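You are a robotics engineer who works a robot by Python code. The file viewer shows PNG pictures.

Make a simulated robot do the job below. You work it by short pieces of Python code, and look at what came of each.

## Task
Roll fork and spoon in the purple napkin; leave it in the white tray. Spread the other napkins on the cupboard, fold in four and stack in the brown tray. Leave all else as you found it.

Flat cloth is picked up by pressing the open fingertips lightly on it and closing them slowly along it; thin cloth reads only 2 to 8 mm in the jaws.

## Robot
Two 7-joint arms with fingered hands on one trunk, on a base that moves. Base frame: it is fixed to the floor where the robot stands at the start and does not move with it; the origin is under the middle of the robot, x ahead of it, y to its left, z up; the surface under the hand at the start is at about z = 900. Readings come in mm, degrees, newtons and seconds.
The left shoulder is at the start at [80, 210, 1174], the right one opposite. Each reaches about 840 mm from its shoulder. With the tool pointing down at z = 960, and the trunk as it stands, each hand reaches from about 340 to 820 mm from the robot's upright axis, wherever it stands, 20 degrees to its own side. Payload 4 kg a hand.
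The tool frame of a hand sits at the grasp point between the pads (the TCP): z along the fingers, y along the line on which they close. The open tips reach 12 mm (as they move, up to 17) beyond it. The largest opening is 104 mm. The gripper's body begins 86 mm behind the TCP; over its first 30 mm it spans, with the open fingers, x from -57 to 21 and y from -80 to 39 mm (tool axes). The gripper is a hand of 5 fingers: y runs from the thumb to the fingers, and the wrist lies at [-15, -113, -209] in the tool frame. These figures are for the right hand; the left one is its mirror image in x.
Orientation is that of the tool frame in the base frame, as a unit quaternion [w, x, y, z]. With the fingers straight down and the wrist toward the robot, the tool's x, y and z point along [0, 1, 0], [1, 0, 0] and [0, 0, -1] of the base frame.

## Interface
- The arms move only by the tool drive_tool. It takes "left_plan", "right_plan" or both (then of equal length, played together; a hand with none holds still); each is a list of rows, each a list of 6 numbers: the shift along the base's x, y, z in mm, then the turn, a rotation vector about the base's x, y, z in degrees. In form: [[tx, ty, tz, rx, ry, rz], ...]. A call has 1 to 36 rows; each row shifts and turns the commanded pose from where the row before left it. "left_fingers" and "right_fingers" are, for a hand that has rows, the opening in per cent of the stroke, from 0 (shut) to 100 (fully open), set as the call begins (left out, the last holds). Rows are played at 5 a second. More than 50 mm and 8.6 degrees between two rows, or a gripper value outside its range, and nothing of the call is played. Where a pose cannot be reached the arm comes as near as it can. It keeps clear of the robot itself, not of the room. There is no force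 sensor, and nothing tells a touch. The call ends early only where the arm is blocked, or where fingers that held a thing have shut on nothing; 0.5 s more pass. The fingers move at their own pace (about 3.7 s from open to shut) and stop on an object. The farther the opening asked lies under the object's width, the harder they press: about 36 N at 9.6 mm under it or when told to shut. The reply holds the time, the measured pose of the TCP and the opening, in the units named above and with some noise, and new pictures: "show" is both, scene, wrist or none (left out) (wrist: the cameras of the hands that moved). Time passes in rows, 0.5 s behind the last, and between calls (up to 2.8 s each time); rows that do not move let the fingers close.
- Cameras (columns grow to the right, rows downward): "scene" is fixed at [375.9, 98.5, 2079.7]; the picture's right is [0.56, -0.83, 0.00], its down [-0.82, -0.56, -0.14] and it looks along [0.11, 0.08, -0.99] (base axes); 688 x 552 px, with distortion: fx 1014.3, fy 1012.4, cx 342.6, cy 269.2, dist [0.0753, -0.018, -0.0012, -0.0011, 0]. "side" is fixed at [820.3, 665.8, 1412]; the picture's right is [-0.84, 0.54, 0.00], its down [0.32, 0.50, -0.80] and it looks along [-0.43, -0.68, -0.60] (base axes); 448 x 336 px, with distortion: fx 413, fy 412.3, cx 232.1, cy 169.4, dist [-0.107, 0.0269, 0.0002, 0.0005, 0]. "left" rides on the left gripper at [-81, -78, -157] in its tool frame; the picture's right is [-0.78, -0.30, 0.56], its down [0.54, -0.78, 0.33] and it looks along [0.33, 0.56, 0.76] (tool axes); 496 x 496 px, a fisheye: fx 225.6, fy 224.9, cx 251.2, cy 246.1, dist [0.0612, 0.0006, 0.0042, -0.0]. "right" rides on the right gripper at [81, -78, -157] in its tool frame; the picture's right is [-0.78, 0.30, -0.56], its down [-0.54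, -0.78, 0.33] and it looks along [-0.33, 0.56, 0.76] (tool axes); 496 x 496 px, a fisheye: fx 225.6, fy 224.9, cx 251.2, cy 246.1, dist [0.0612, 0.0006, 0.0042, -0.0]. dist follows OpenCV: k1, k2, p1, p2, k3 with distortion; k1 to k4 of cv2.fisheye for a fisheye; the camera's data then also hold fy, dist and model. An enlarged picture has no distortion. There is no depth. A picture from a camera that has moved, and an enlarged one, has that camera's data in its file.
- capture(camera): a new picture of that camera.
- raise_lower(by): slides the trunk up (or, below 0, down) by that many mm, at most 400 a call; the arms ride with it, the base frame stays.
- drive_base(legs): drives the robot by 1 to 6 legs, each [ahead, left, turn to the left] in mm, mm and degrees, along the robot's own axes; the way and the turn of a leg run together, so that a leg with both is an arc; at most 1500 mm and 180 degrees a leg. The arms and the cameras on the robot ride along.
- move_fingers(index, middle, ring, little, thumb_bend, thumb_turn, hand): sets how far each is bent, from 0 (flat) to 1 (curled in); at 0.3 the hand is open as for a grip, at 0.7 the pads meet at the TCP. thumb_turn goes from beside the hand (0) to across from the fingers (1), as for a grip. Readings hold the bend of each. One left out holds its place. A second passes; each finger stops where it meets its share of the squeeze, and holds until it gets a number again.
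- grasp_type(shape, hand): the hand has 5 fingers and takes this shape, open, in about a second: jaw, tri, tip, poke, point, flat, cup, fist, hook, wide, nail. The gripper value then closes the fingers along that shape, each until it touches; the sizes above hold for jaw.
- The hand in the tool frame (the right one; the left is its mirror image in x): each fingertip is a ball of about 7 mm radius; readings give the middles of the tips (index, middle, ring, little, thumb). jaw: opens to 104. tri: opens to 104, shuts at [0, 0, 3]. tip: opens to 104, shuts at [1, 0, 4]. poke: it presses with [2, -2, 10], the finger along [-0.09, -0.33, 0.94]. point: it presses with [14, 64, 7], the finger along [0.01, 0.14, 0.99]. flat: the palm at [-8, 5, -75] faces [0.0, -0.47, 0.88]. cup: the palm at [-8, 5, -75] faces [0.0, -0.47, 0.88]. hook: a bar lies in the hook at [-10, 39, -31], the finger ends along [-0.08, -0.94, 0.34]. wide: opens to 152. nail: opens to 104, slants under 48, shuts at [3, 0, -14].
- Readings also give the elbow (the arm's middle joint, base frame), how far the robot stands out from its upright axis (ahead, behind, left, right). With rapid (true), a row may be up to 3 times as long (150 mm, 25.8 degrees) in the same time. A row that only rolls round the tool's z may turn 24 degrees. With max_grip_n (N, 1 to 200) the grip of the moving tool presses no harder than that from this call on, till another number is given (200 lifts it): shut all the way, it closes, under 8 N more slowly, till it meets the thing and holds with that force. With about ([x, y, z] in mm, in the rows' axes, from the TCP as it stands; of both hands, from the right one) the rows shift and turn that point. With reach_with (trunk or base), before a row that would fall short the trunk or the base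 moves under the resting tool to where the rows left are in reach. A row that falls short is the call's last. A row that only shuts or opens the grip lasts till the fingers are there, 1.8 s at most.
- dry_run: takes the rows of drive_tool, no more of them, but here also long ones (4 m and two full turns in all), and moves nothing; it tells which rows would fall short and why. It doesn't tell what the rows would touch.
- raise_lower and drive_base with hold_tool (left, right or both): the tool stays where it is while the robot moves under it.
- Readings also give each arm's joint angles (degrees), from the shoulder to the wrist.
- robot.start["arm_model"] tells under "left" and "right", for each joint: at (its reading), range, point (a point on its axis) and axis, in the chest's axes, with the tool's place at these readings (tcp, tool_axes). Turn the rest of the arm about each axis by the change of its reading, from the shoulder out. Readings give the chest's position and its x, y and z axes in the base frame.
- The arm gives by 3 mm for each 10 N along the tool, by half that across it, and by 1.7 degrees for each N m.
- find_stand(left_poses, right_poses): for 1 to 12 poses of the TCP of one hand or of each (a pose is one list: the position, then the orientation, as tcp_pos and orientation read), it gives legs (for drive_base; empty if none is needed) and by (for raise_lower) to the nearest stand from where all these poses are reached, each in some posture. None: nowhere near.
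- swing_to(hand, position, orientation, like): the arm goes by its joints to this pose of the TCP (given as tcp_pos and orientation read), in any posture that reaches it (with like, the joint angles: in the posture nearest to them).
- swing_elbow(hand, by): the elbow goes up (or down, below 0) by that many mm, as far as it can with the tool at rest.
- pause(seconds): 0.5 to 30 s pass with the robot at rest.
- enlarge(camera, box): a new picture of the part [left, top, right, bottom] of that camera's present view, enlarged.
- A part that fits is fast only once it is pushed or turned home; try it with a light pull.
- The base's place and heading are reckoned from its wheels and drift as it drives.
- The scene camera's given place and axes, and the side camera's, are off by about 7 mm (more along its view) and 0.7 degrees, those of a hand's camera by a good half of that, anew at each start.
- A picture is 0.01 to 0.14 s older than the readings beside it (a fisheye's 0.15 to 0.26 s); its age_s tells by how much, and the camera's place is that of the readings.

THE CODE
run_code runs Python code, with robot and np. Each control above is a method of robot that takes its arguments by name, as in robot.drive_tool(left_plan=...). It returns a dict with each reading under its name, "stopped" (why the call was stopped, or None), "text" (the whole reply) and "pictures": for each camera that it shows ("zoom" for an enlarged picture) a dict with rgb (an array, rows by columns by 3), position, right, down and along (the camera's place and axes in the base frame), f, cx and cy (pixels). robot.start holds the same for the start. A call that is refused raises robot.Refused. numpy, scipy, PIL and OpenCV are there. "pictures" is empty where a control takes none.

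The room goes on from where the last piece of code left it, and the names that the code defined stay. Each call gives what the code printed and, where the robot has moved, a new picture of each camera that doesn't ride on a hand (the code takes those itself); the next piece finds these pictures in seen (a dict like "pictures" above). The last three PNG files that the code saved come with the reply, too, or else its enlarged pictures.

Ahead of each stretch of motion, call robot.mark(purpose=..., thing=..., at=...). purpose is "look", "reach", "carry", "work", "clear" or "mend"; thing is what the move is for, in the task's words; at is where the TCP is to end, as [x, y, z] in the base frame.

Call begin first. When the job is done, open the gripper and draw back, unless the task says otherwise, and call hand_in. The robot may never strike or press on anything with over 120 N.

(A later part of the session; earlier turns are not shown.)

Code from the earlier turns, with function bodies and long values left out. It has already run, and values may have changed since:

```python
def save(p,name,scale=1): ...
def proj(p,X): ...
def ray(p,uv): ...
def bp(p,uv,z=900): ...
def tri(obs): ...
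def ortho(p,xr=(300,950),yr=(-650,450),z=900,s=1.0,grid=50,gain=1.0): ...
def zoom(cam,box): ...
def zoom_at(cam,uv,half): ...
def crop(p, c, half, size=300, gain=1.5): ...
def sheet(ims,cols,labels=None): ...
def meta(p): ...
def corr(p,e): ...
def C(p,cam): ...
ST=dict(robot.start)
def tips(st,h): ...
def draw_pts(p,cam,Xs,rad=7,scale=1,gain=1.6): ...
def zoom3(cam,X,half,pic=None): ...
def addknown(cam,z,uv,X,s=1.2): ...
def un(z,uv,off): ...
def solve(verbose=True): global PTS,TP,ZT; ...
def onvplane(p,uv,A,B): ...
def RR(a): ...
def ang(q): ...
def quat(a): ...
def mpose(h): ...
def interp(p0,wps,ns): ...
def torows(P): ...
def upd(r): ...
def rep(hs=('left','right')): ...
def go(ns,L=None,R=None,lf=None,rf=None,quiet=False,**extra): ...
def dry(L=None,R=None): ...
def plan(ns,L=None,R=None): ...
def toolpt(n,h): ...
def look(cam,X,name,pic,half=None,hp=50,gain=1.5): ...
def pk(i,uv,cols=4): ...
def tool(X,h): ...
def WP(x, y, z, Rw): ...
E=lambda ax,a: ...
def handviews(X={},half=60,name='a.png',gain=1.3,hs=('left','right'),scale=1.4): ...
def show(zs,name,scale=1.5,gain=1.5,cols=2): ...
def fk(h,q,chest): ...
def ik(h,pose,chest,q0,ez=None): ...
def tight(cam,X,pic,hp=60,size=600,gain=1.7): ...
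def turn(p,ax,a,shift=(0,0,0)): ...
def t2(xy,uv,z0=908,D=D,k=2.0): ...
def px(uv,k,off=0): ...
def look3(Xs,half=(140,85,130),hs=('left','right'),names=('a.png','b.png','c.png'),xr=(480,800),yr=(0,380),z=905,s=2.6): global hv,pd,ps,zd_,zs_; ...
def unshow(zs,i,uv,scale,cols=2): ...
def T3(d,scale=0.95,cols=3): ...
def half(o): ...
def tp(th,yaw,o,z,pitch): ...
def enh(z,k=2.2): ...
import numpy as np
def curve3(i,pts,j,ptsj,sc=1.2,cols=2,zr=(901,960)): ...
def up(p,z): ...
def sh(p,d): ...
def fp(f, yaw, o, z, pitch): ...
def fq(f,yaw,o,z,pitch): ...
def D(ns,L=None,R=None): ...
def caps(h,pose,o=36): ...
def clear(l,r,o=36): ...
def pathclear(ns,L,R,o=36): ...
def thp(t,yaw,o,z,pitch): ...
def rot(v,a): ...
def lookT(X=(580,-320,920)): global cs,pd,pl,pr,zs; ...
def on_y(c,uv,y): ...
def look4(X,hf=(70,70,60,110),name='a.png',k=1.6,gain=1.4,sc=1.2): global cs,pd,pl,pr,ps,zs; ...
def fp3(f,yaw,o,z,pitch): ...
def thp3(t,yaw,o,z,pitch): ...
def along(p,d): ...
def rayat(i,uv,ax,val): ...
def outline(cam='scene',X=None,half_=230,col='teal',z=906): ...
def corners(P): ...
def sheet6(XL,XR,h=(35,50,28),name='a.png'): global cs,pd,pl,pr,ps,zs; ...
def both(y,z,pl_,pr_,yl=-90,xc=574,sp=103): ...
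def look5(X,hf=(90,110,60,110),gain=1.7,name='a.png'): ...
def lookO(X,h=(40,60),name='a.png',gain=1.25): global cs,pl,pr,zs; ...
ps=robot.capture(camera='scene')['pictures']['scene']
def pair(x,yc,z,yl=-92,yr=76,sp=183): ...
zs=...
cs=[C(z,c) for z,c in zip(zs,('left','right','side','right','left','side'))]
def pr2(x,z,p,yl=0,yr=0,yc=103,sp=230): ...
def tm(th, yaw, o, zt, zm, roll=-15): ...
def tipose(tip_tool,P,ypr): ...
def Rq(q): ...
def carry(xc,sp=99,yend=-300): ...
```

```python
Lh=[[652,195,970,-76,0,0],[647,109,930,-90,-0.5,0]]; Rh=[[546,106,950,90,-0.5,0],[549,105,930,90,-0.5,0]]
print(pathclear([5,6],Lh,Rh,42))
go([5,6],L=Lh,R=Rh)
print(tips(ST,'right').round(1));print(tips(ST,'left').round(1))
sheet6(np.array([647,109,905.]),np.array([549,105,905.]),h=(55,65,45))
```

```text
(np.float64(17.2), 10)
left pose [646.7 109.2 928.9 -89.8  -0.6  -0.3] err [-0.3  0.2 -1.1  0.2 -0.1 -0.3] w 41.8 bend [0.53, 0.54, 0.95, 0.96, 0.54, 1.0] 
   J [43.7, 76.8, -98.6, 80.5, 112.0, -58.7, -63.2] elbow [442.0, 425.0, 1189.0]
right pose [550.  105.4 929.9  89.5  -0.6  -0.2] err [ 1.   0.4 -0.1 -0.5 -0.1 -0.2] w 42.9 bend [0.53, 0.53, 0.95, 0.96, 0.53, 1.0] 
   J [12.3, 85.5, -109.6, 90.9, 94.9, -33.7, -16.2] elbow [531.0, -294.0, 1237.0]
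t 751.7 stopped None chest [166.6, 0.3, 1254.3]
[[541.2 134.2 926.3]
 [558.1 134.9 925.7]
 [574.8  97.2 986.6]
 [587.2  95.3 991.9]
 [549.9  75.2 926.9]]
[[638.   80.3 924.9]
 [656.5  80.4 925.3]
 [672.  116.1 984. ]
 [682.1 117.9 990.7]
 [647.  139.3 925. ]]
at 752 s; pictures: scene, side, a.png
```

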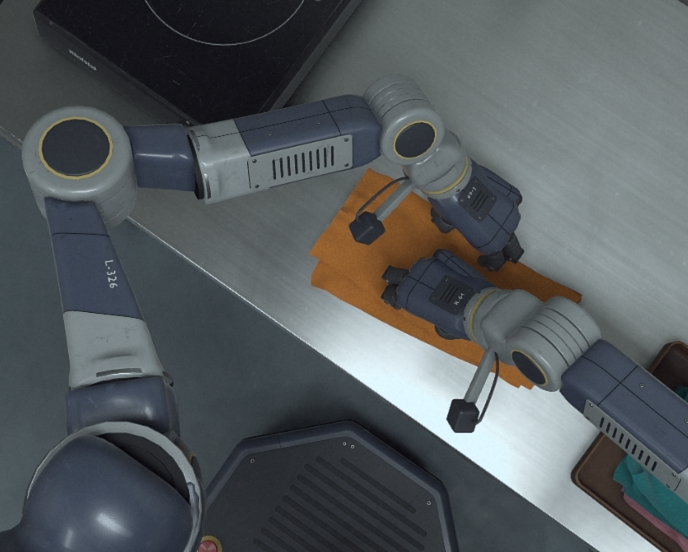

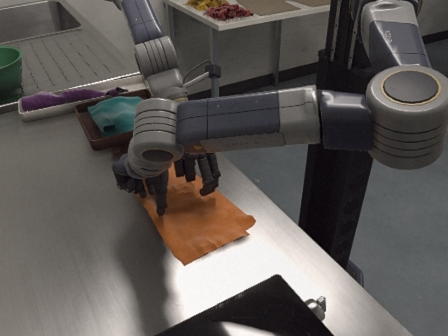

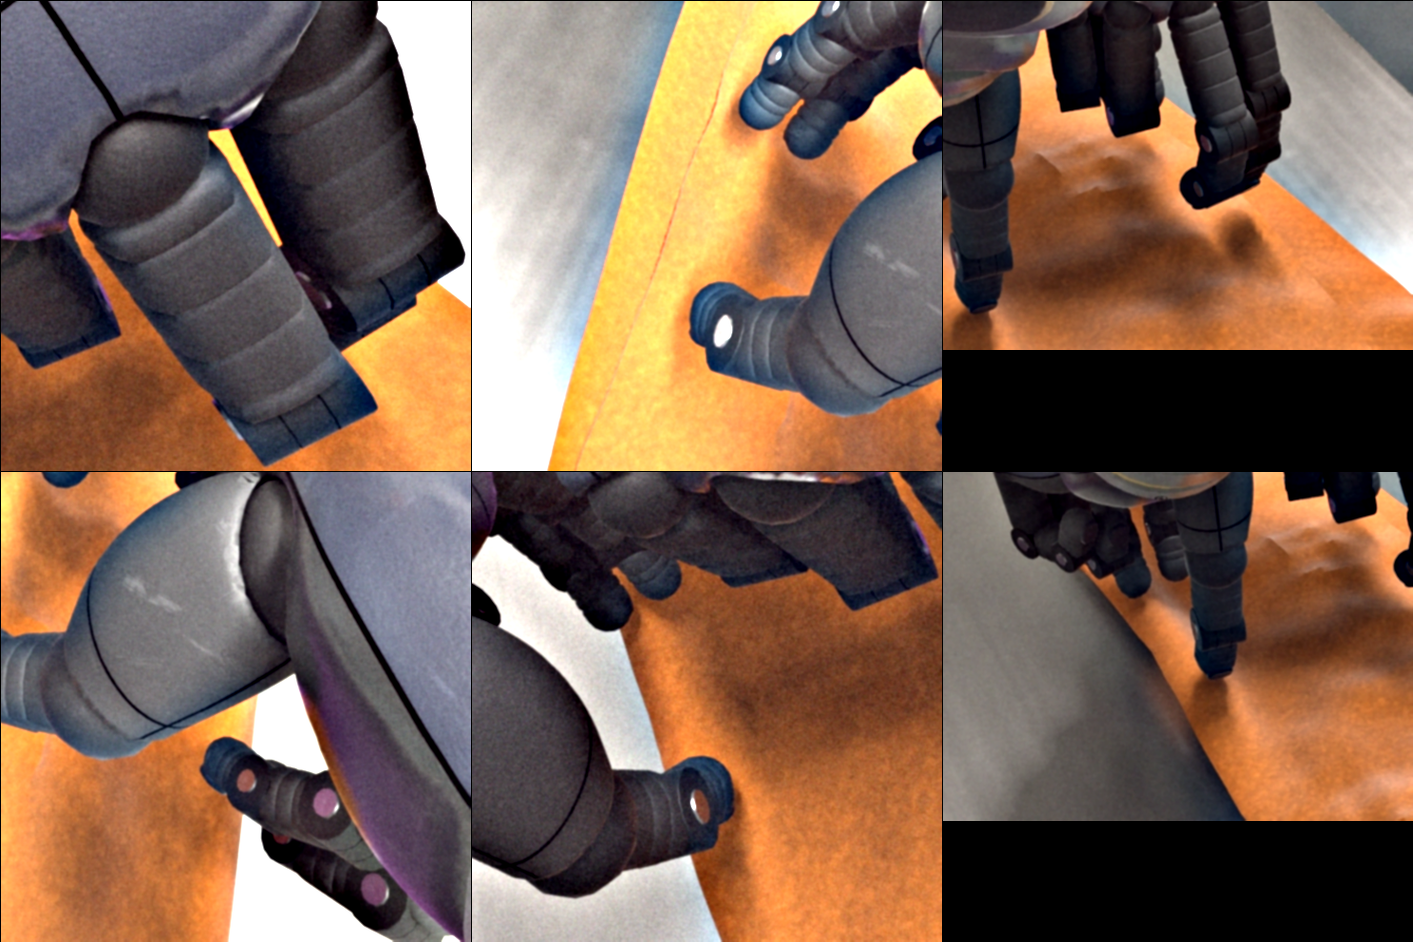

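```python
for uv in [(712,115),(668,225),(620,350),(585,440)]:
    print('top',np.round(bp(cs[1],unshow(zs,1,uv,0.95,3),905),1))
for uv in [(650,100),(600,270),(560,420)]:
    print('bottom',np.round(bp(cs[1],unshow(zs,1,uv,0.95,3),902),1))
for uv in [(622,635),(660,750),(705,900)]:
    print('fold',np.round(bp(cs[4],unshow(zs,4,uv,0.95,3),912),1))
```

```text
top [535.5 134.3 905. ]
top [535.6  96.3 905. ]
top [536.2  61.1 905. ]
top [536.4  39.5 905. ]
bottom [516.3 128.9 902. ]
bottom [523.6  77.5 902. ]
bottom [529.7  41.6 902. ]
fold [661.6  84.1 912. ]
fold [661.4 121.2 912. ]
fold [662.3 159.9 912. ]
at 752 s; pictures: none, as the robot has not moved
```

```python
Lg=[646.5,109,910.3,-90,-0.5,0]; Rg=[548.5,105,910.5,90,-0.5,0]
go([4,1],L=[Lg,Lg],R=[Rg,Rg],max_grip_n=8)
print(tips(ST,'right').round(1));print(tips(ST,'left').round(1))
go([6],L=[Lg],R=[Rg],lf=12,rf=12,max_grip_n=8)
sheet6(np.array([647,109,908.]),np.array([549,105,908.]),h=(55,50,45))
```

```text
left pose [646.3 108.6 912.7 -89.7  -0.5  -0.3] err [-0.2 -0.4  2.4  0.3  0.  -0.3] w 42.5 bend [0.53, 0.54, 0.95, 0.96, 0.54, 1.0] 
   J [43.3, 75.2, -99.6, 79.2, 111.1, -57.6, -64.4] elbow [442.0, 423.0, 1179.0]
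right pose [549.3 104.9 913.   89.5  -0.6  -0.2] err [ 0.8 -0.1  2.5 -0.5 -0.1 -0.2] w 43.7 bend [0.53, 0.53, 0.95, 0.96, 0.53, 1.0] 
   J [11.7, 84.2, -111.5, 89.6, 94.6, -31.7, -17.0] elbow [531.0, -290.0, 1230.0]
t 753.1 stopped None chest [165.1, -0.0, 1252.7]
[[540.5 133.7 909.4]
 [557.4 134.4 908.8]
 [574.1  96.7 969.7]
 [586.5  94.8 975. ]
 [549.2  74.7 910. ]]
[[637.7  80.2 908.8]
 [654.5  81.4 909.2]
 [671.6 115.4 967.8]
 [681.7 117.2 974.5]
 [646.5 138.7 908.9]]
left pose [646.2 107.9 912.  -90.2  -0.7  -0.1] err [-0.3 -1.1  1.7 -0.2 -0.2 -0.1] w 8.5 bend [0.7, 0.69, 0.97, 0.98, 0.66, 1.0] 
   J [43.3, 74.9, -99.4, 79.1, 111.2, -57.8, -65.2] elbow [442.0, 422.0, 1178.0]
right pose [549.7 105.1 912.8  89.7  -0.8  -0.3] err [ 1.2  0.1  2.3 -0.3 -0.3 -0.3] w 6.7 bend [0.7, 0.7, 0.97, 0.98, 0.66, 1.0] 
   J [11.8, 84.1, -111.5, 89.6, 94.6, -31.6, -17.1] elbow [531.0, -291.0, 1229.0]
t 755.6 stopped None chest [165.4, -0.0, 1252.7]
at 756 s; pictures: scene, side, a.png
```

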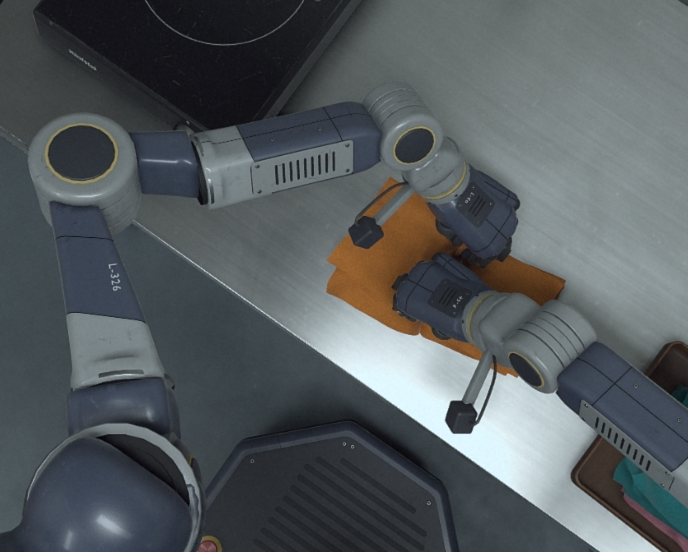

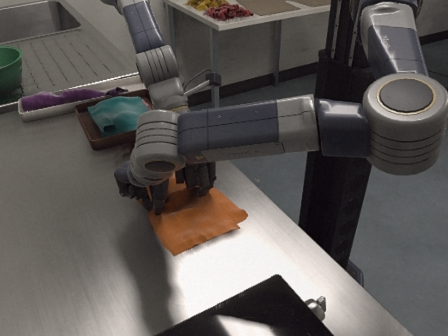

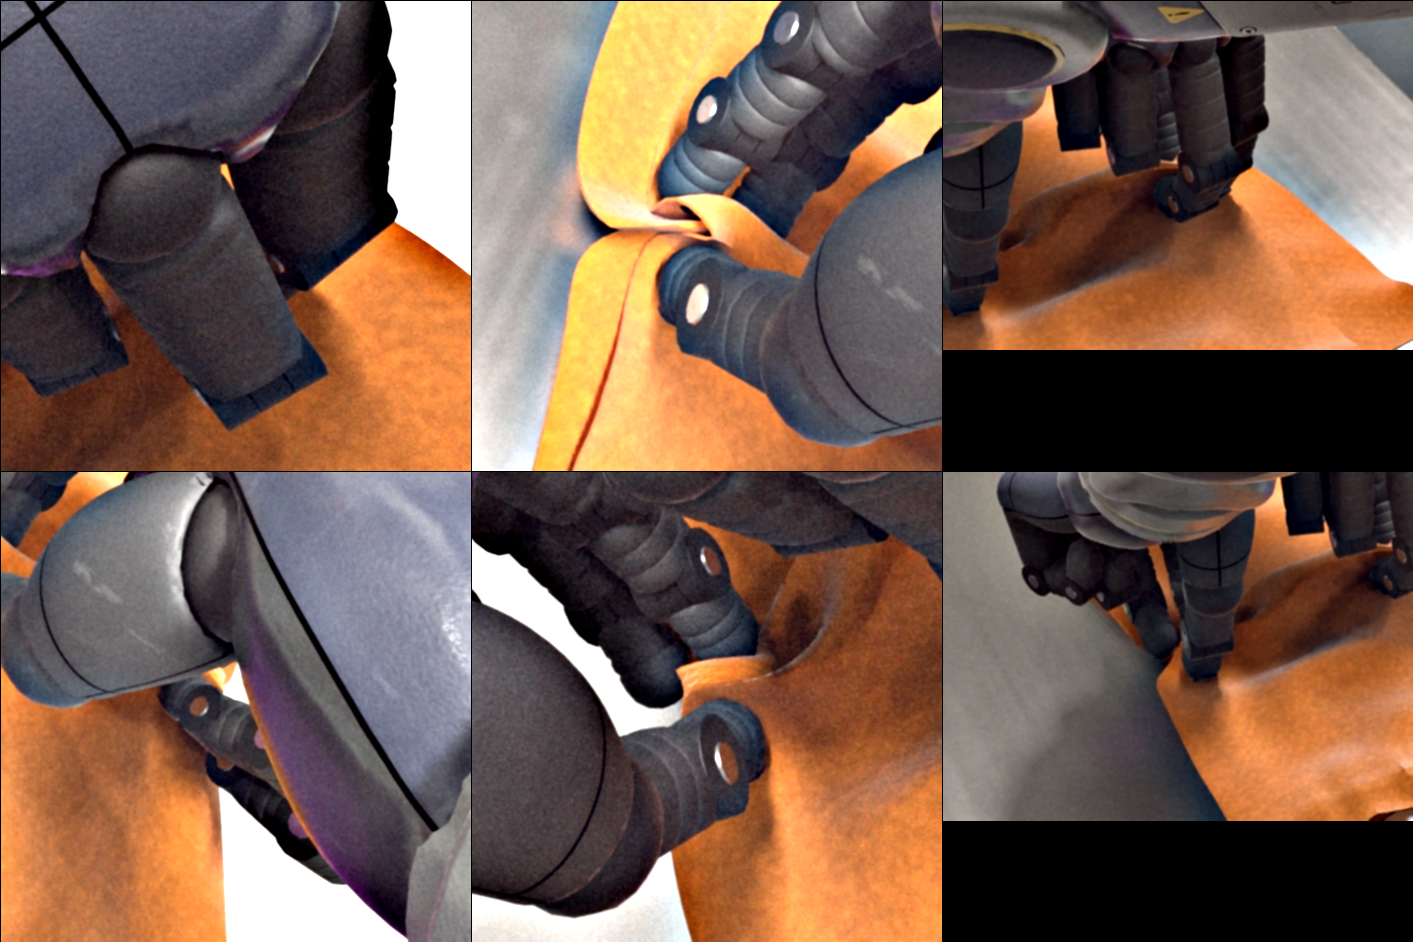

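```python
go([4],L=[Lg],R=[Rg],lf=0,rf=0,max_grip_n=8)
robot.mark(purpose="work",thing="orange napkin",at=[647,107,1062])
go([3,8],L=[[646.7,109,930,-90,-0.3,0],[647,107,1020,-97,0,0]],R=[[548.3,105,930,90,-0.3,0],[548,105,1020,90,0,0]])
look4(np.array([597,106,960.]),hf=(130,130,110,140),sc=1.2,gain=1.3)
```

```text
left pose [646.6 108.  912.2 -90.2  -0.8  -0.1] err [ 0.1 -1.   1.9 -0.2 -0.3 -0.1] w 2.6 bend [0.7, 0.71, 1.0, 1.0, 0.68, 1.0] 
   J [43.3, 74.9, -99.4, 79.1, 111.2, -57.8, -65.2] elbow [442.0, 422.0, 1178.0]
right pose [549.9 105.1 913.   89.7  -0.8  -0.3] err [ 1.4  0.1  2.5 -0.3 -0.3 -0.3] w 4.1 bend [0.7, 0.7, 1.0, 1.0, 0.67, 1.0] 
   J [11.8, 84.1, -111.6, 89.6, 94.4, -31.5, -17.0] elbow [531.0, -291.0, 1229.0]
t 757.1 stopped None chest [165.6, -0.0, 1252.7]
left pose [ 647.   107.3 1019.2  -96.9   -0.4   -0.2] err [ 0.   0.3 -0.8  0.1 -0.4 -0.2] w 2.2 bend [0.7, 0.71, 1.0, 1.0, 0.68, 1.0] 
   J [41.9, 85.5, -89.9, 81.0, 118.3, -70.7, -63.5] elbow [453.0, 423.0, 1231.0]
right pose [ 549.2  104.6 1020.3   89.7   -0.3    0.2] err [ 1.2 -0.4  0.3 -0.3 -0.3  0.2] w 0.7 bend [0.71, 0.7, 1.0, 1.0, 0.68, 1.0] 
   J [14.3, 95.4, -100.1, 94.8, 103.7, -42.9, -14.7] elbow [526.0, -304.0, 1287.0]
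t 759.6 stopped None chest [166.6, 0.2, 1254.5]
at 760 s; pictures: scene, side, a.png
```

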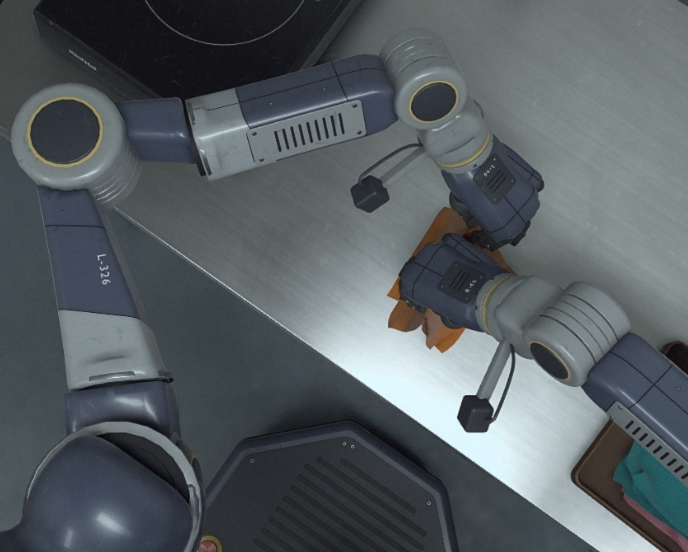

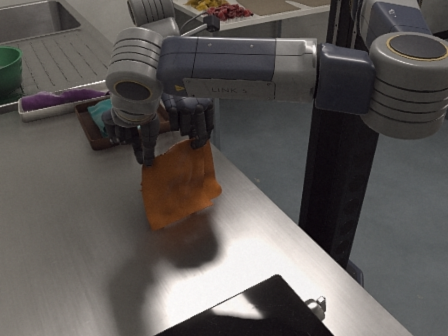

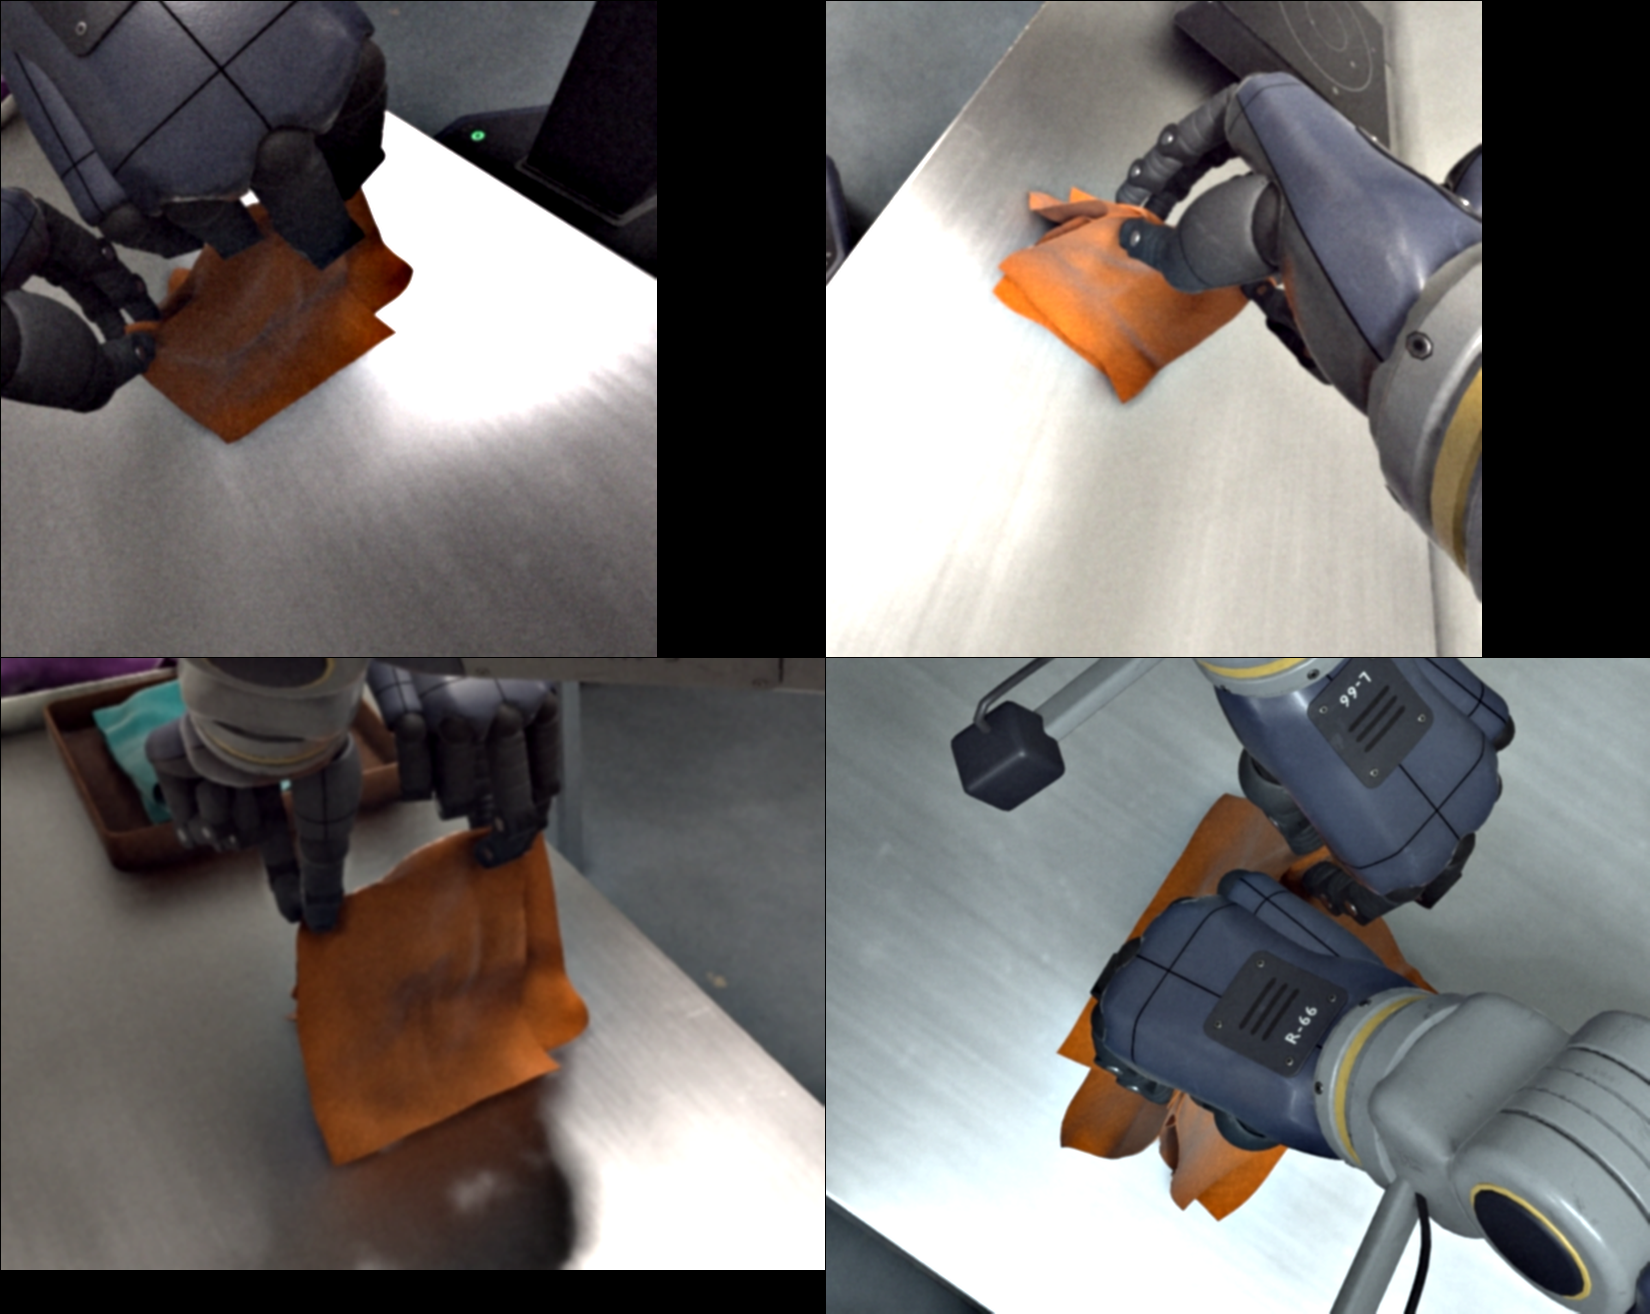

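```python
robot.mark(purpose="carry",thing="orange napkin",at=[633,-300,958])
W=[both(85,1060,0,0,-103,597,99),both(-80,1062,0,0,-110,592,99.5)]
Lc=[w[0] for w in W]; Rc=[w[1] for w in W]
print(pathclear([4,10],Lc,Rc,0))
go([4,10],L=Lc,R=Rc)
look4(np.array([590,-80,980.]),hf=(130,130,130,150),sc=1.2,gain=1.4)
```

```text
(np.float64(16.0), 13)
left pose [ 641.2  -80.1 1061.8 -110.    -0.2   -0.2] err [-0.5 -0.1 -0.2 -0.  -0.2 -0.2] w 2.2 bend [0.7, 0.71, 1.0, 1.0, 0.68, 1.0] 
   J [9.8, 90.9, -87.3, 64.6, 121.0, -72.2, -59.3] elbow [536.0, 279.0, 1257.0]
right pose [ 542.7  -79.8 1062.    89.5   -0.5    0.2] err [ 0.5  0.2  0.  -0.5 -0.5  0.2] w 0.7 bend [0.71, 0.7, 1.0, 1.0, 0.68, 1.0] 
   J [51.8, 94.8, -89.2, 109.7, 116.9, -58.1, -38.3] elbow [411.0, -458.0, 1278.0]
t 763.8 stopped None chest [166.6, -1.3, 1253.3]
at 764 s; pictures: scene, side, a.png
```

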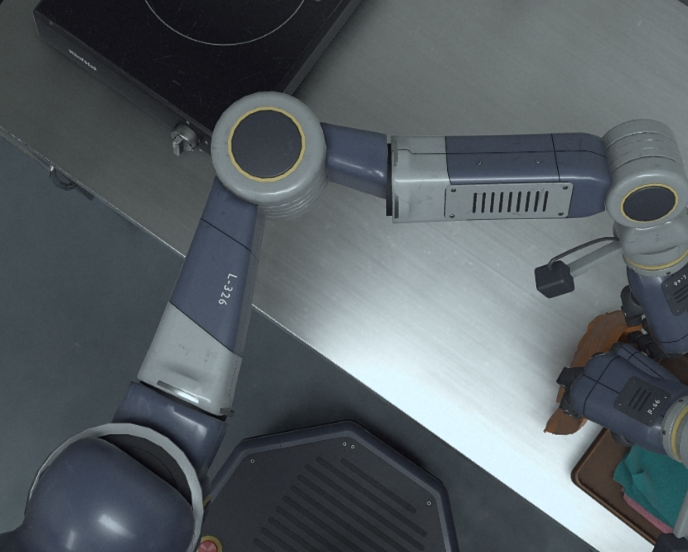

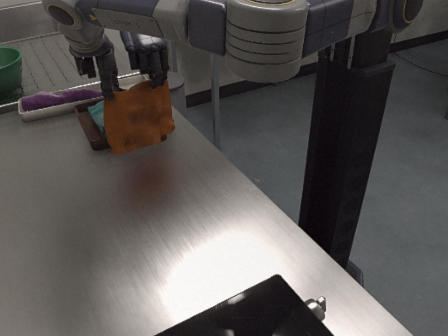

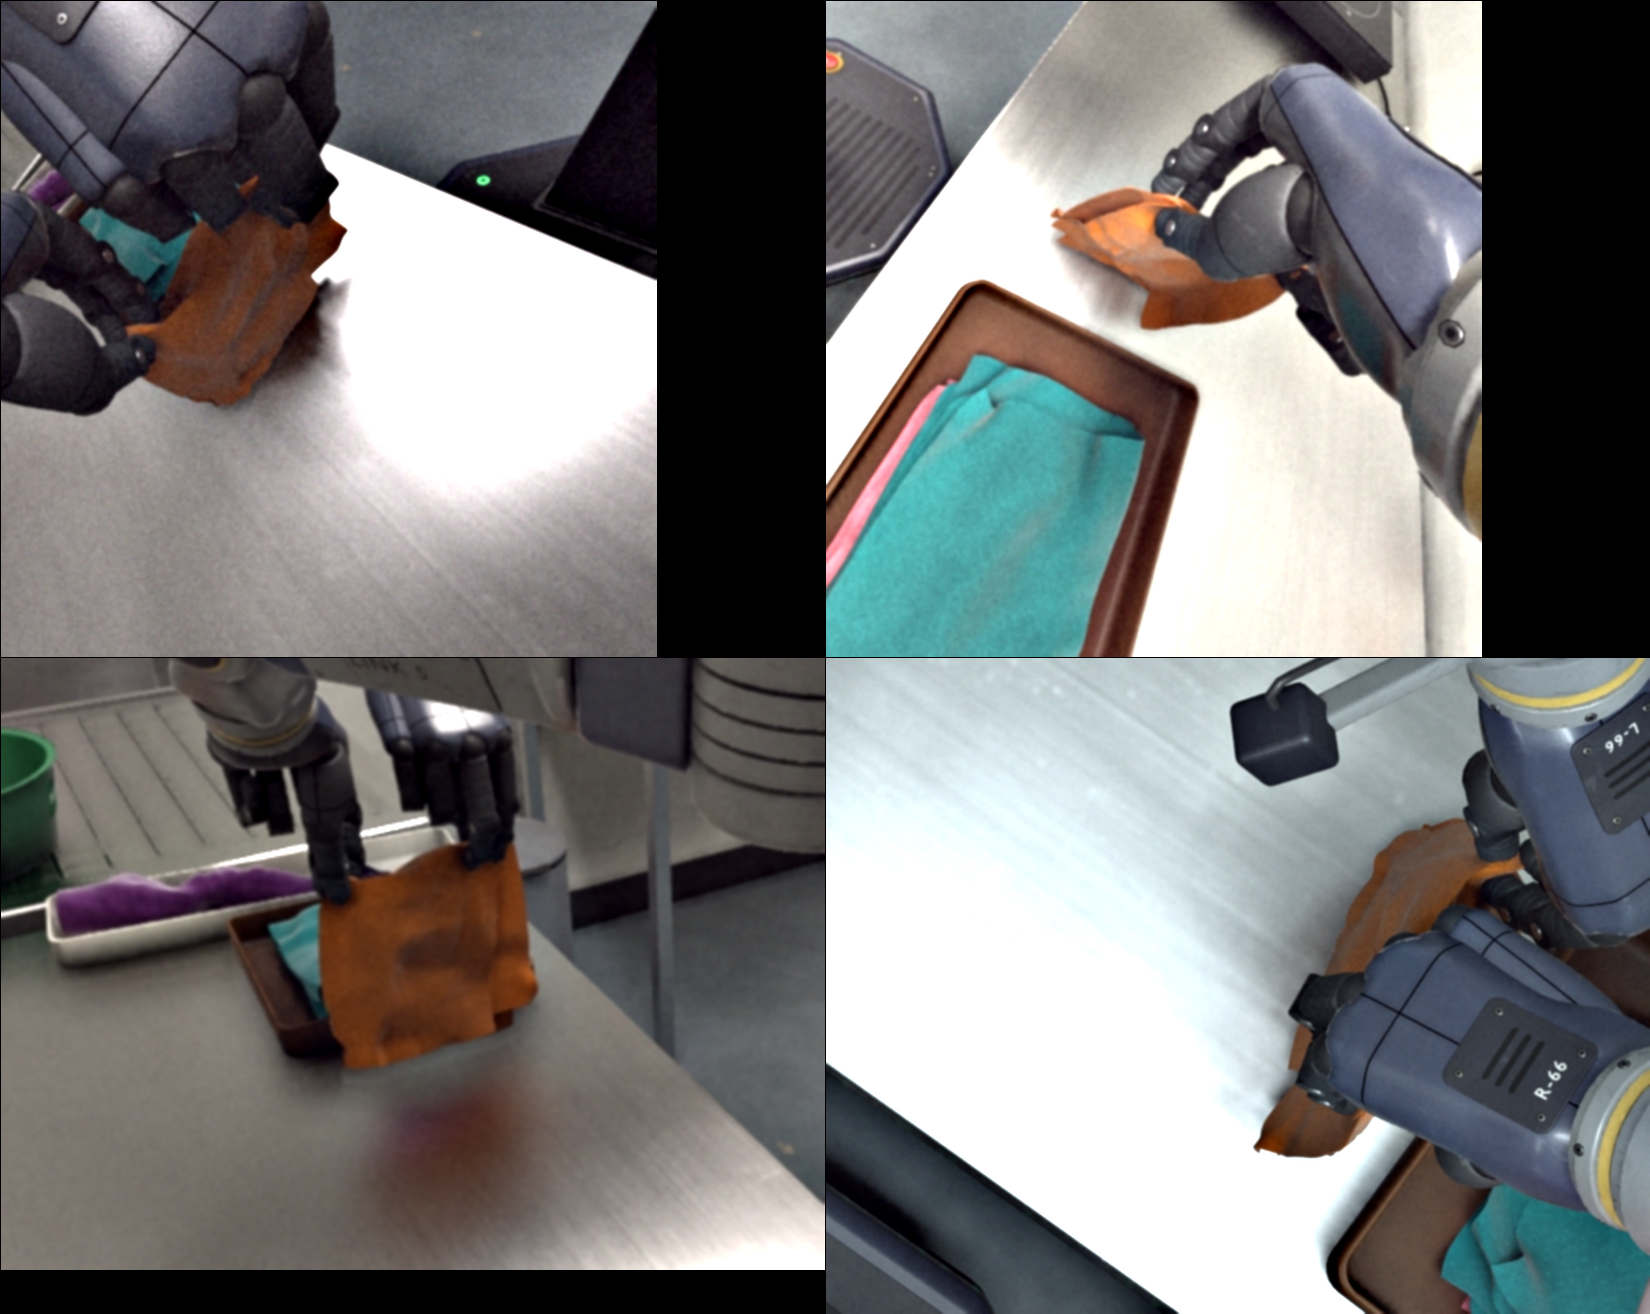

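```python
W=[both(-165,1054,0,-4,-110,589,99.5),both(-225,1022,1,-10,-108,586,99.5)]
Lc=[w[0] for w in W]; Rc=[w[1] for w in W]
print(pathclear([7,6],Lc,Rc,0))
go([7,6],L=Lc,R=Rc)
look4(np.array([585,-185,960.]),hf=(130,130,80,130),sc=1.2,gain=1.4)
```

```text
(np.float64(12.1), 13)
left pose [ 635.2 -224.3 1021.2 -107.8    1.    -0. ] err [-0.5  0.7 -0.8  0.2  0.  -0. ] w 2.2 bend [0.7, 0.71, 1.0, 1.0, 0.68, 1.0] 
   J [-16.7, 88.2, -91.4, 40.6, 119.5, -65.9, -57.4] elbow [536.0, 141.0, 1246.0]
right pose [ 536.6 -225.  1022.    89.7  -10.4    0. ] err [ 0.4  0.   0.  -0.3 -0.4  0. ] w 0.7 bend [0.71, 0.7, 1.0, 1.0, 0.68, 1.0] 
   J [79.1, 79.8, -91.4, 101.6, 124.5, -73.9, -73.8] elbow [278.0, -505.0, 1202.0]
t 767.5 stopped None chest [166.2, -2.6, 1254.7]
at 768 s; pictures: scene, side, a.png
```

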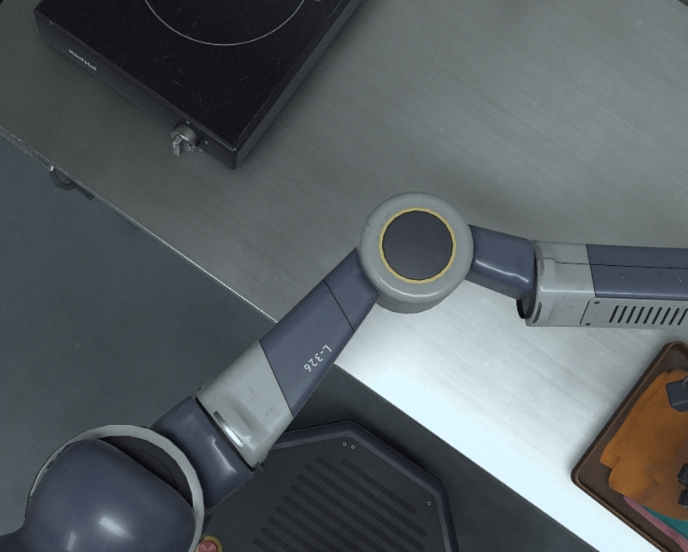

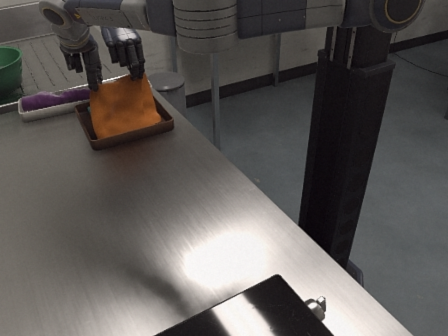

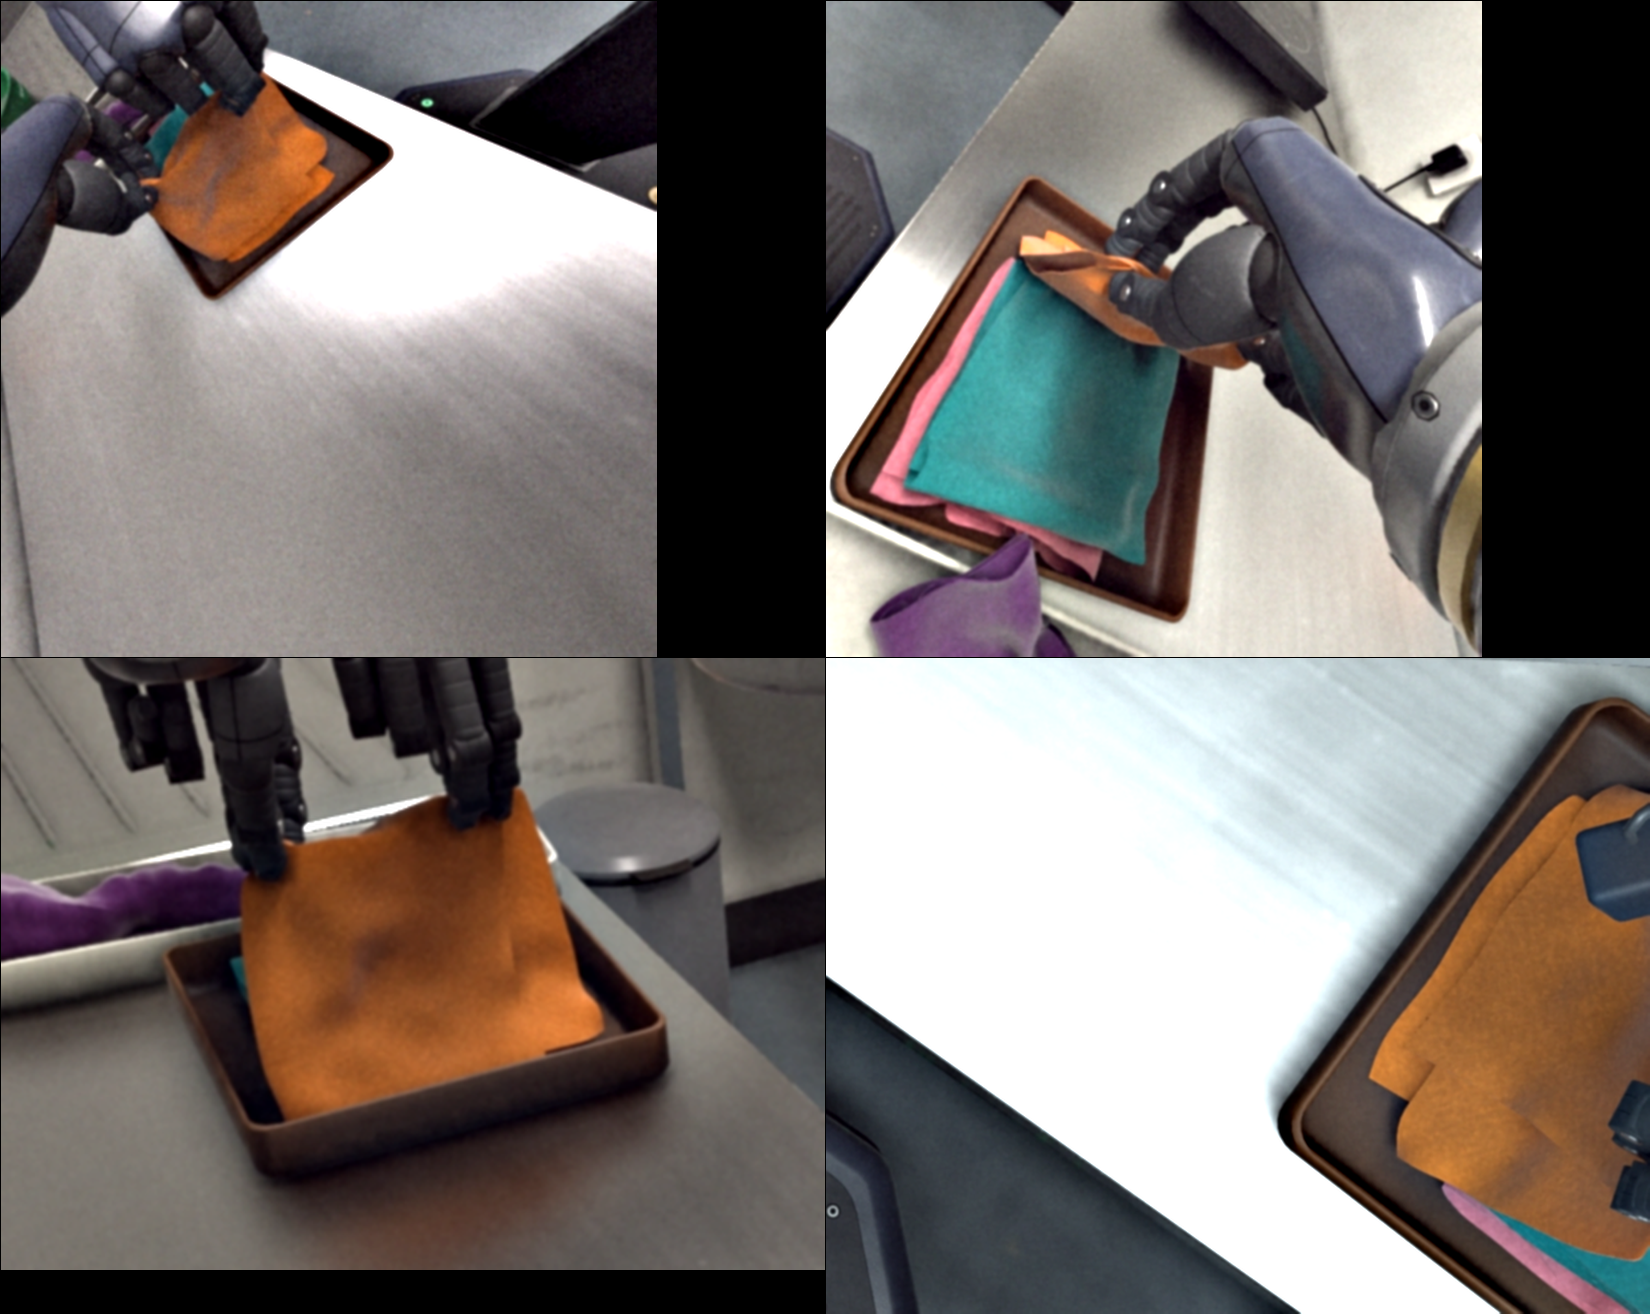

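```python
look4(np.array([570,-165,925.]),hf=(70,70,50,90),sc=1.3,gain=1.5,k=2.2)
a=ortho(C(zoom3('scene',np.array([580,-180,920.]),130,ps),'scene'),(470,700),(-280,-110),920,4.5,20,1.6); a.save('b.png')
```

```text
at 768 s; pictures: a.png, b.png
```

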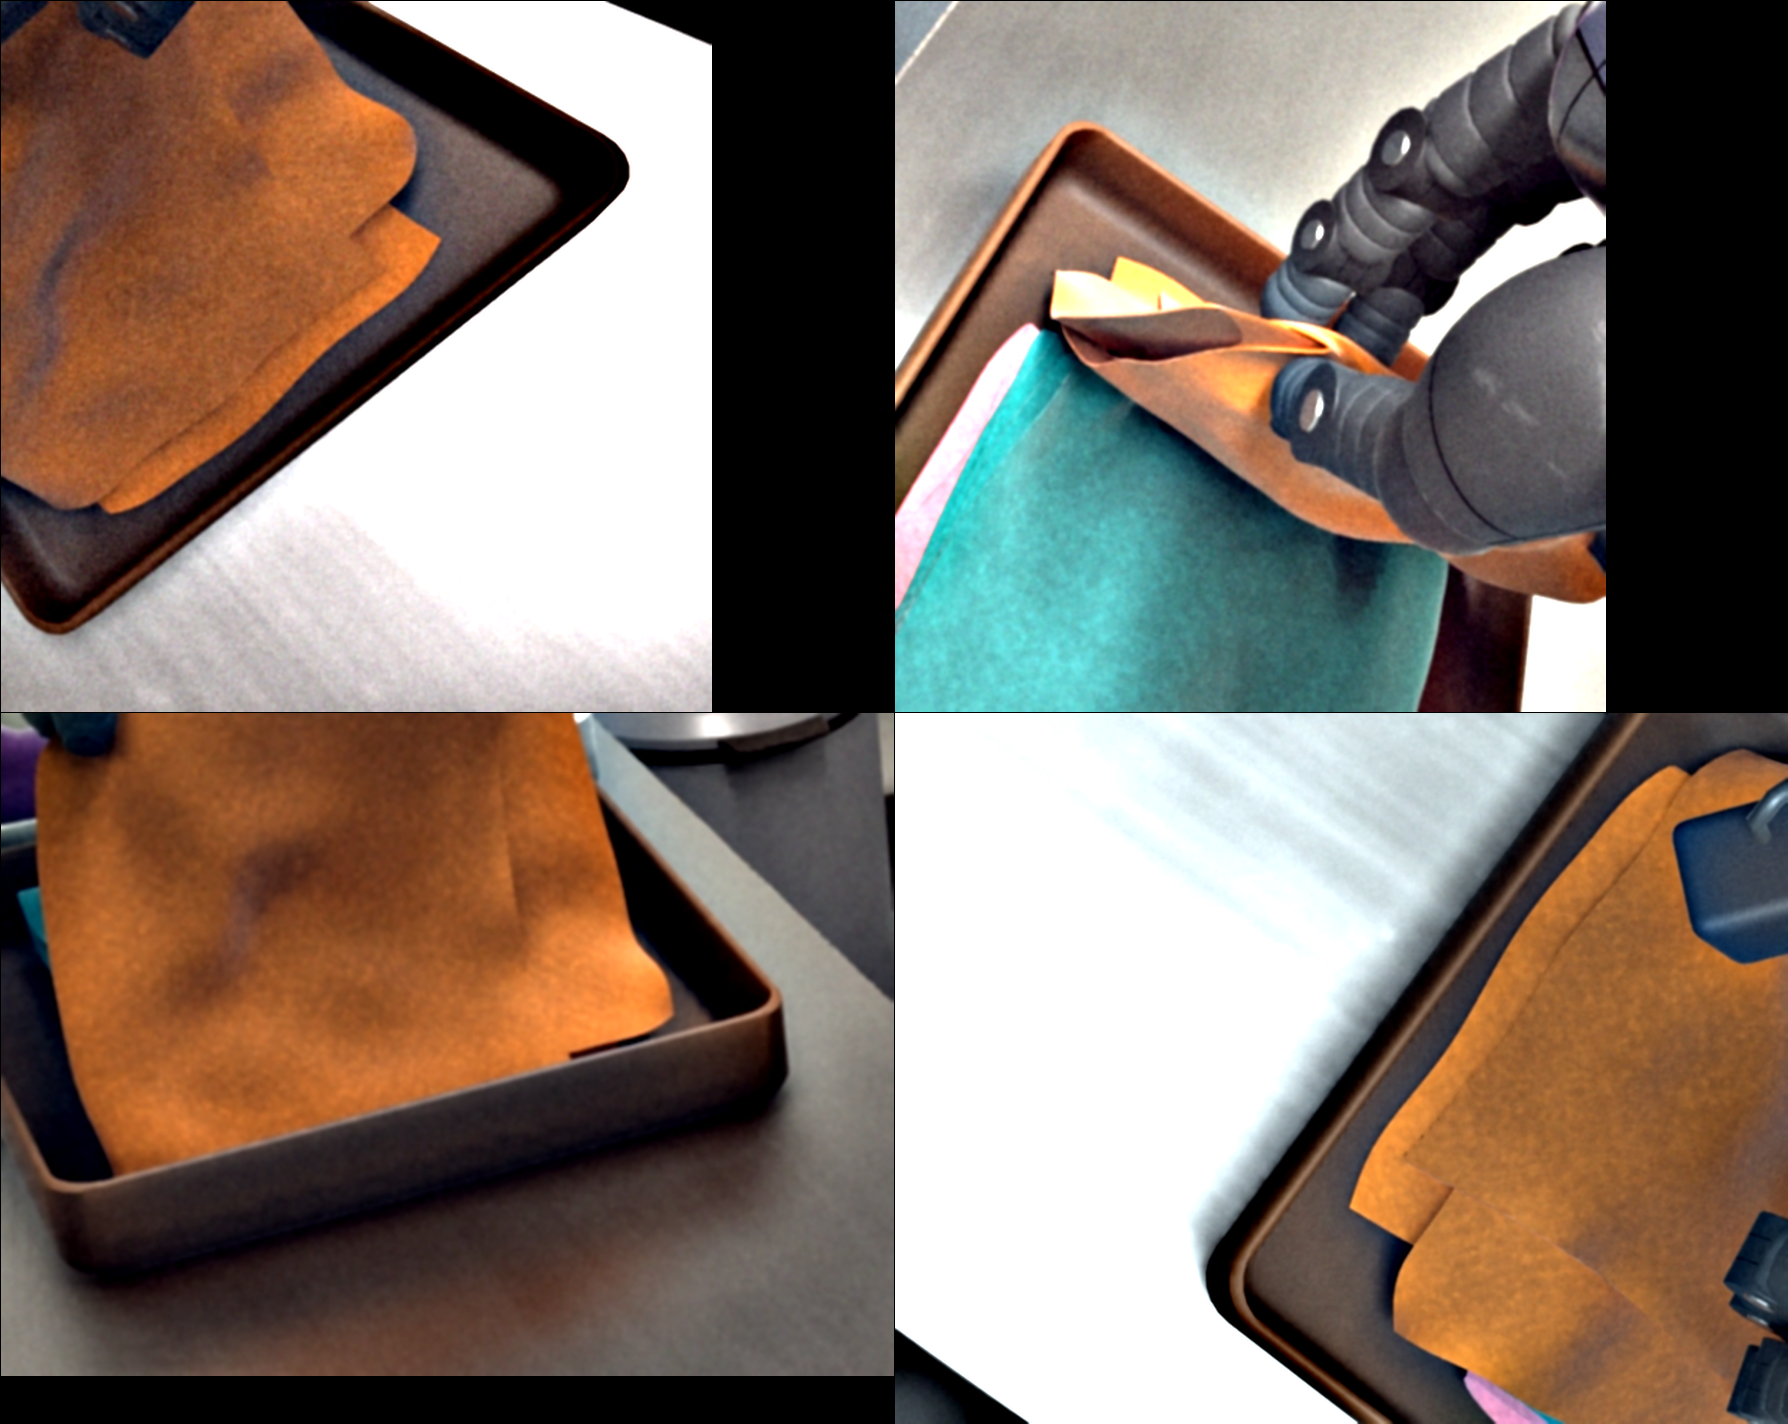

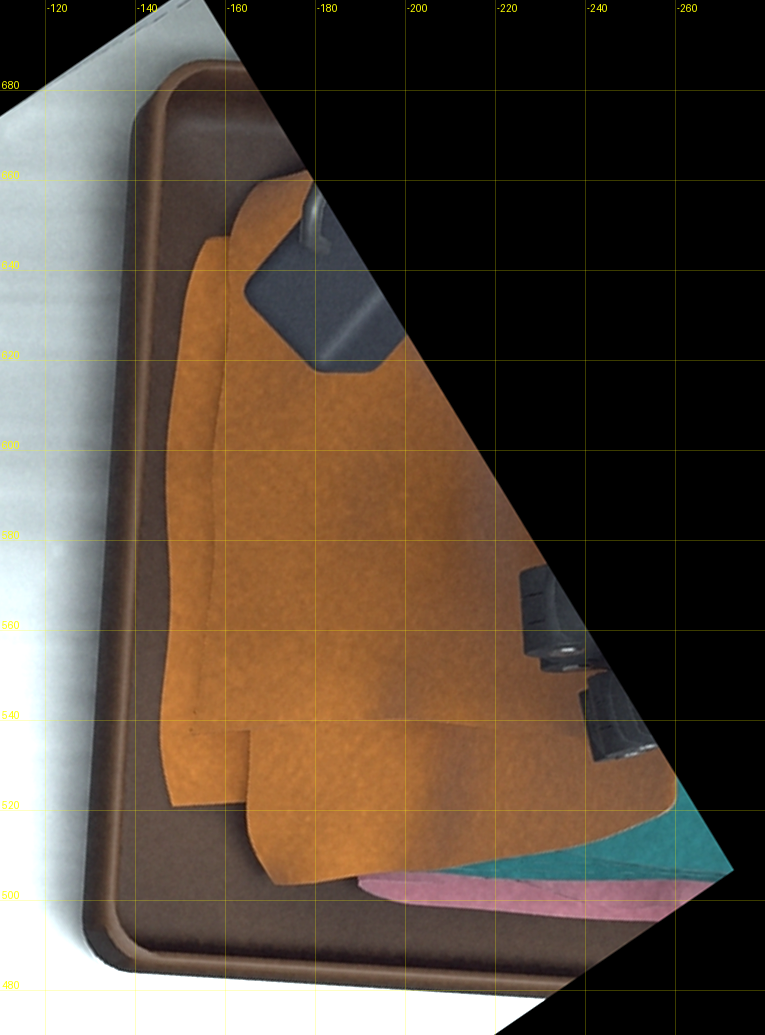

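```python
W=[both(-262,995,2,-14,-106,584,99.5),both(-287,972,3,-17,-104,582,99.5),both(-301,954,4,-20,-102,581,99.5)]
Lc=[w[0] for w in W]; Rc=[w[1] for w in W]
print(pathclear([4,3,3],Lc,Rc,0)); D([4,3,3],Lc,Rc)
go([4,3,3],L=Lc,R=Rc)
look4(np.array([580,-250,940.]),hf=(110,130,70,0),sc=1.3,gain=1.5)
```

```text
(np.float64(11.5), 4)
['every row is in reach']
left pose [ 630.9 -301.5  952.7 -102.1    4.     0. ] err [ 0.1 -0.5 -1.3 -0.1  0.   0. ] w 2.2 bend [0.7, 0.71, 1.0, 1.0, 0.68, 1.0] 
   J [-40.7, 82.0, -89.2, 7.6, 117.4, -64.0, -62.5] elbow [481.0, 30.0, 1211.0]
right pose [ 531.5 -301.2  954.3   89.5  -20.     0.2] err [ 0.2 -0.2  0.3 -0.5 -0.   0.2] w 0.7 bend [0.71, 0.7, 1.0, 1.0, 0.68, 1.0] 
   J [85.3, 69.3, -95.8, 82.4, 127.2, -85.7, -96.8] elbow [245.0, -493.0, 1149.0]
t 770.1 stopped None chest [165.8, -3.3, 1253.5]
at 770 s; pictures: scene, side, a.png
```

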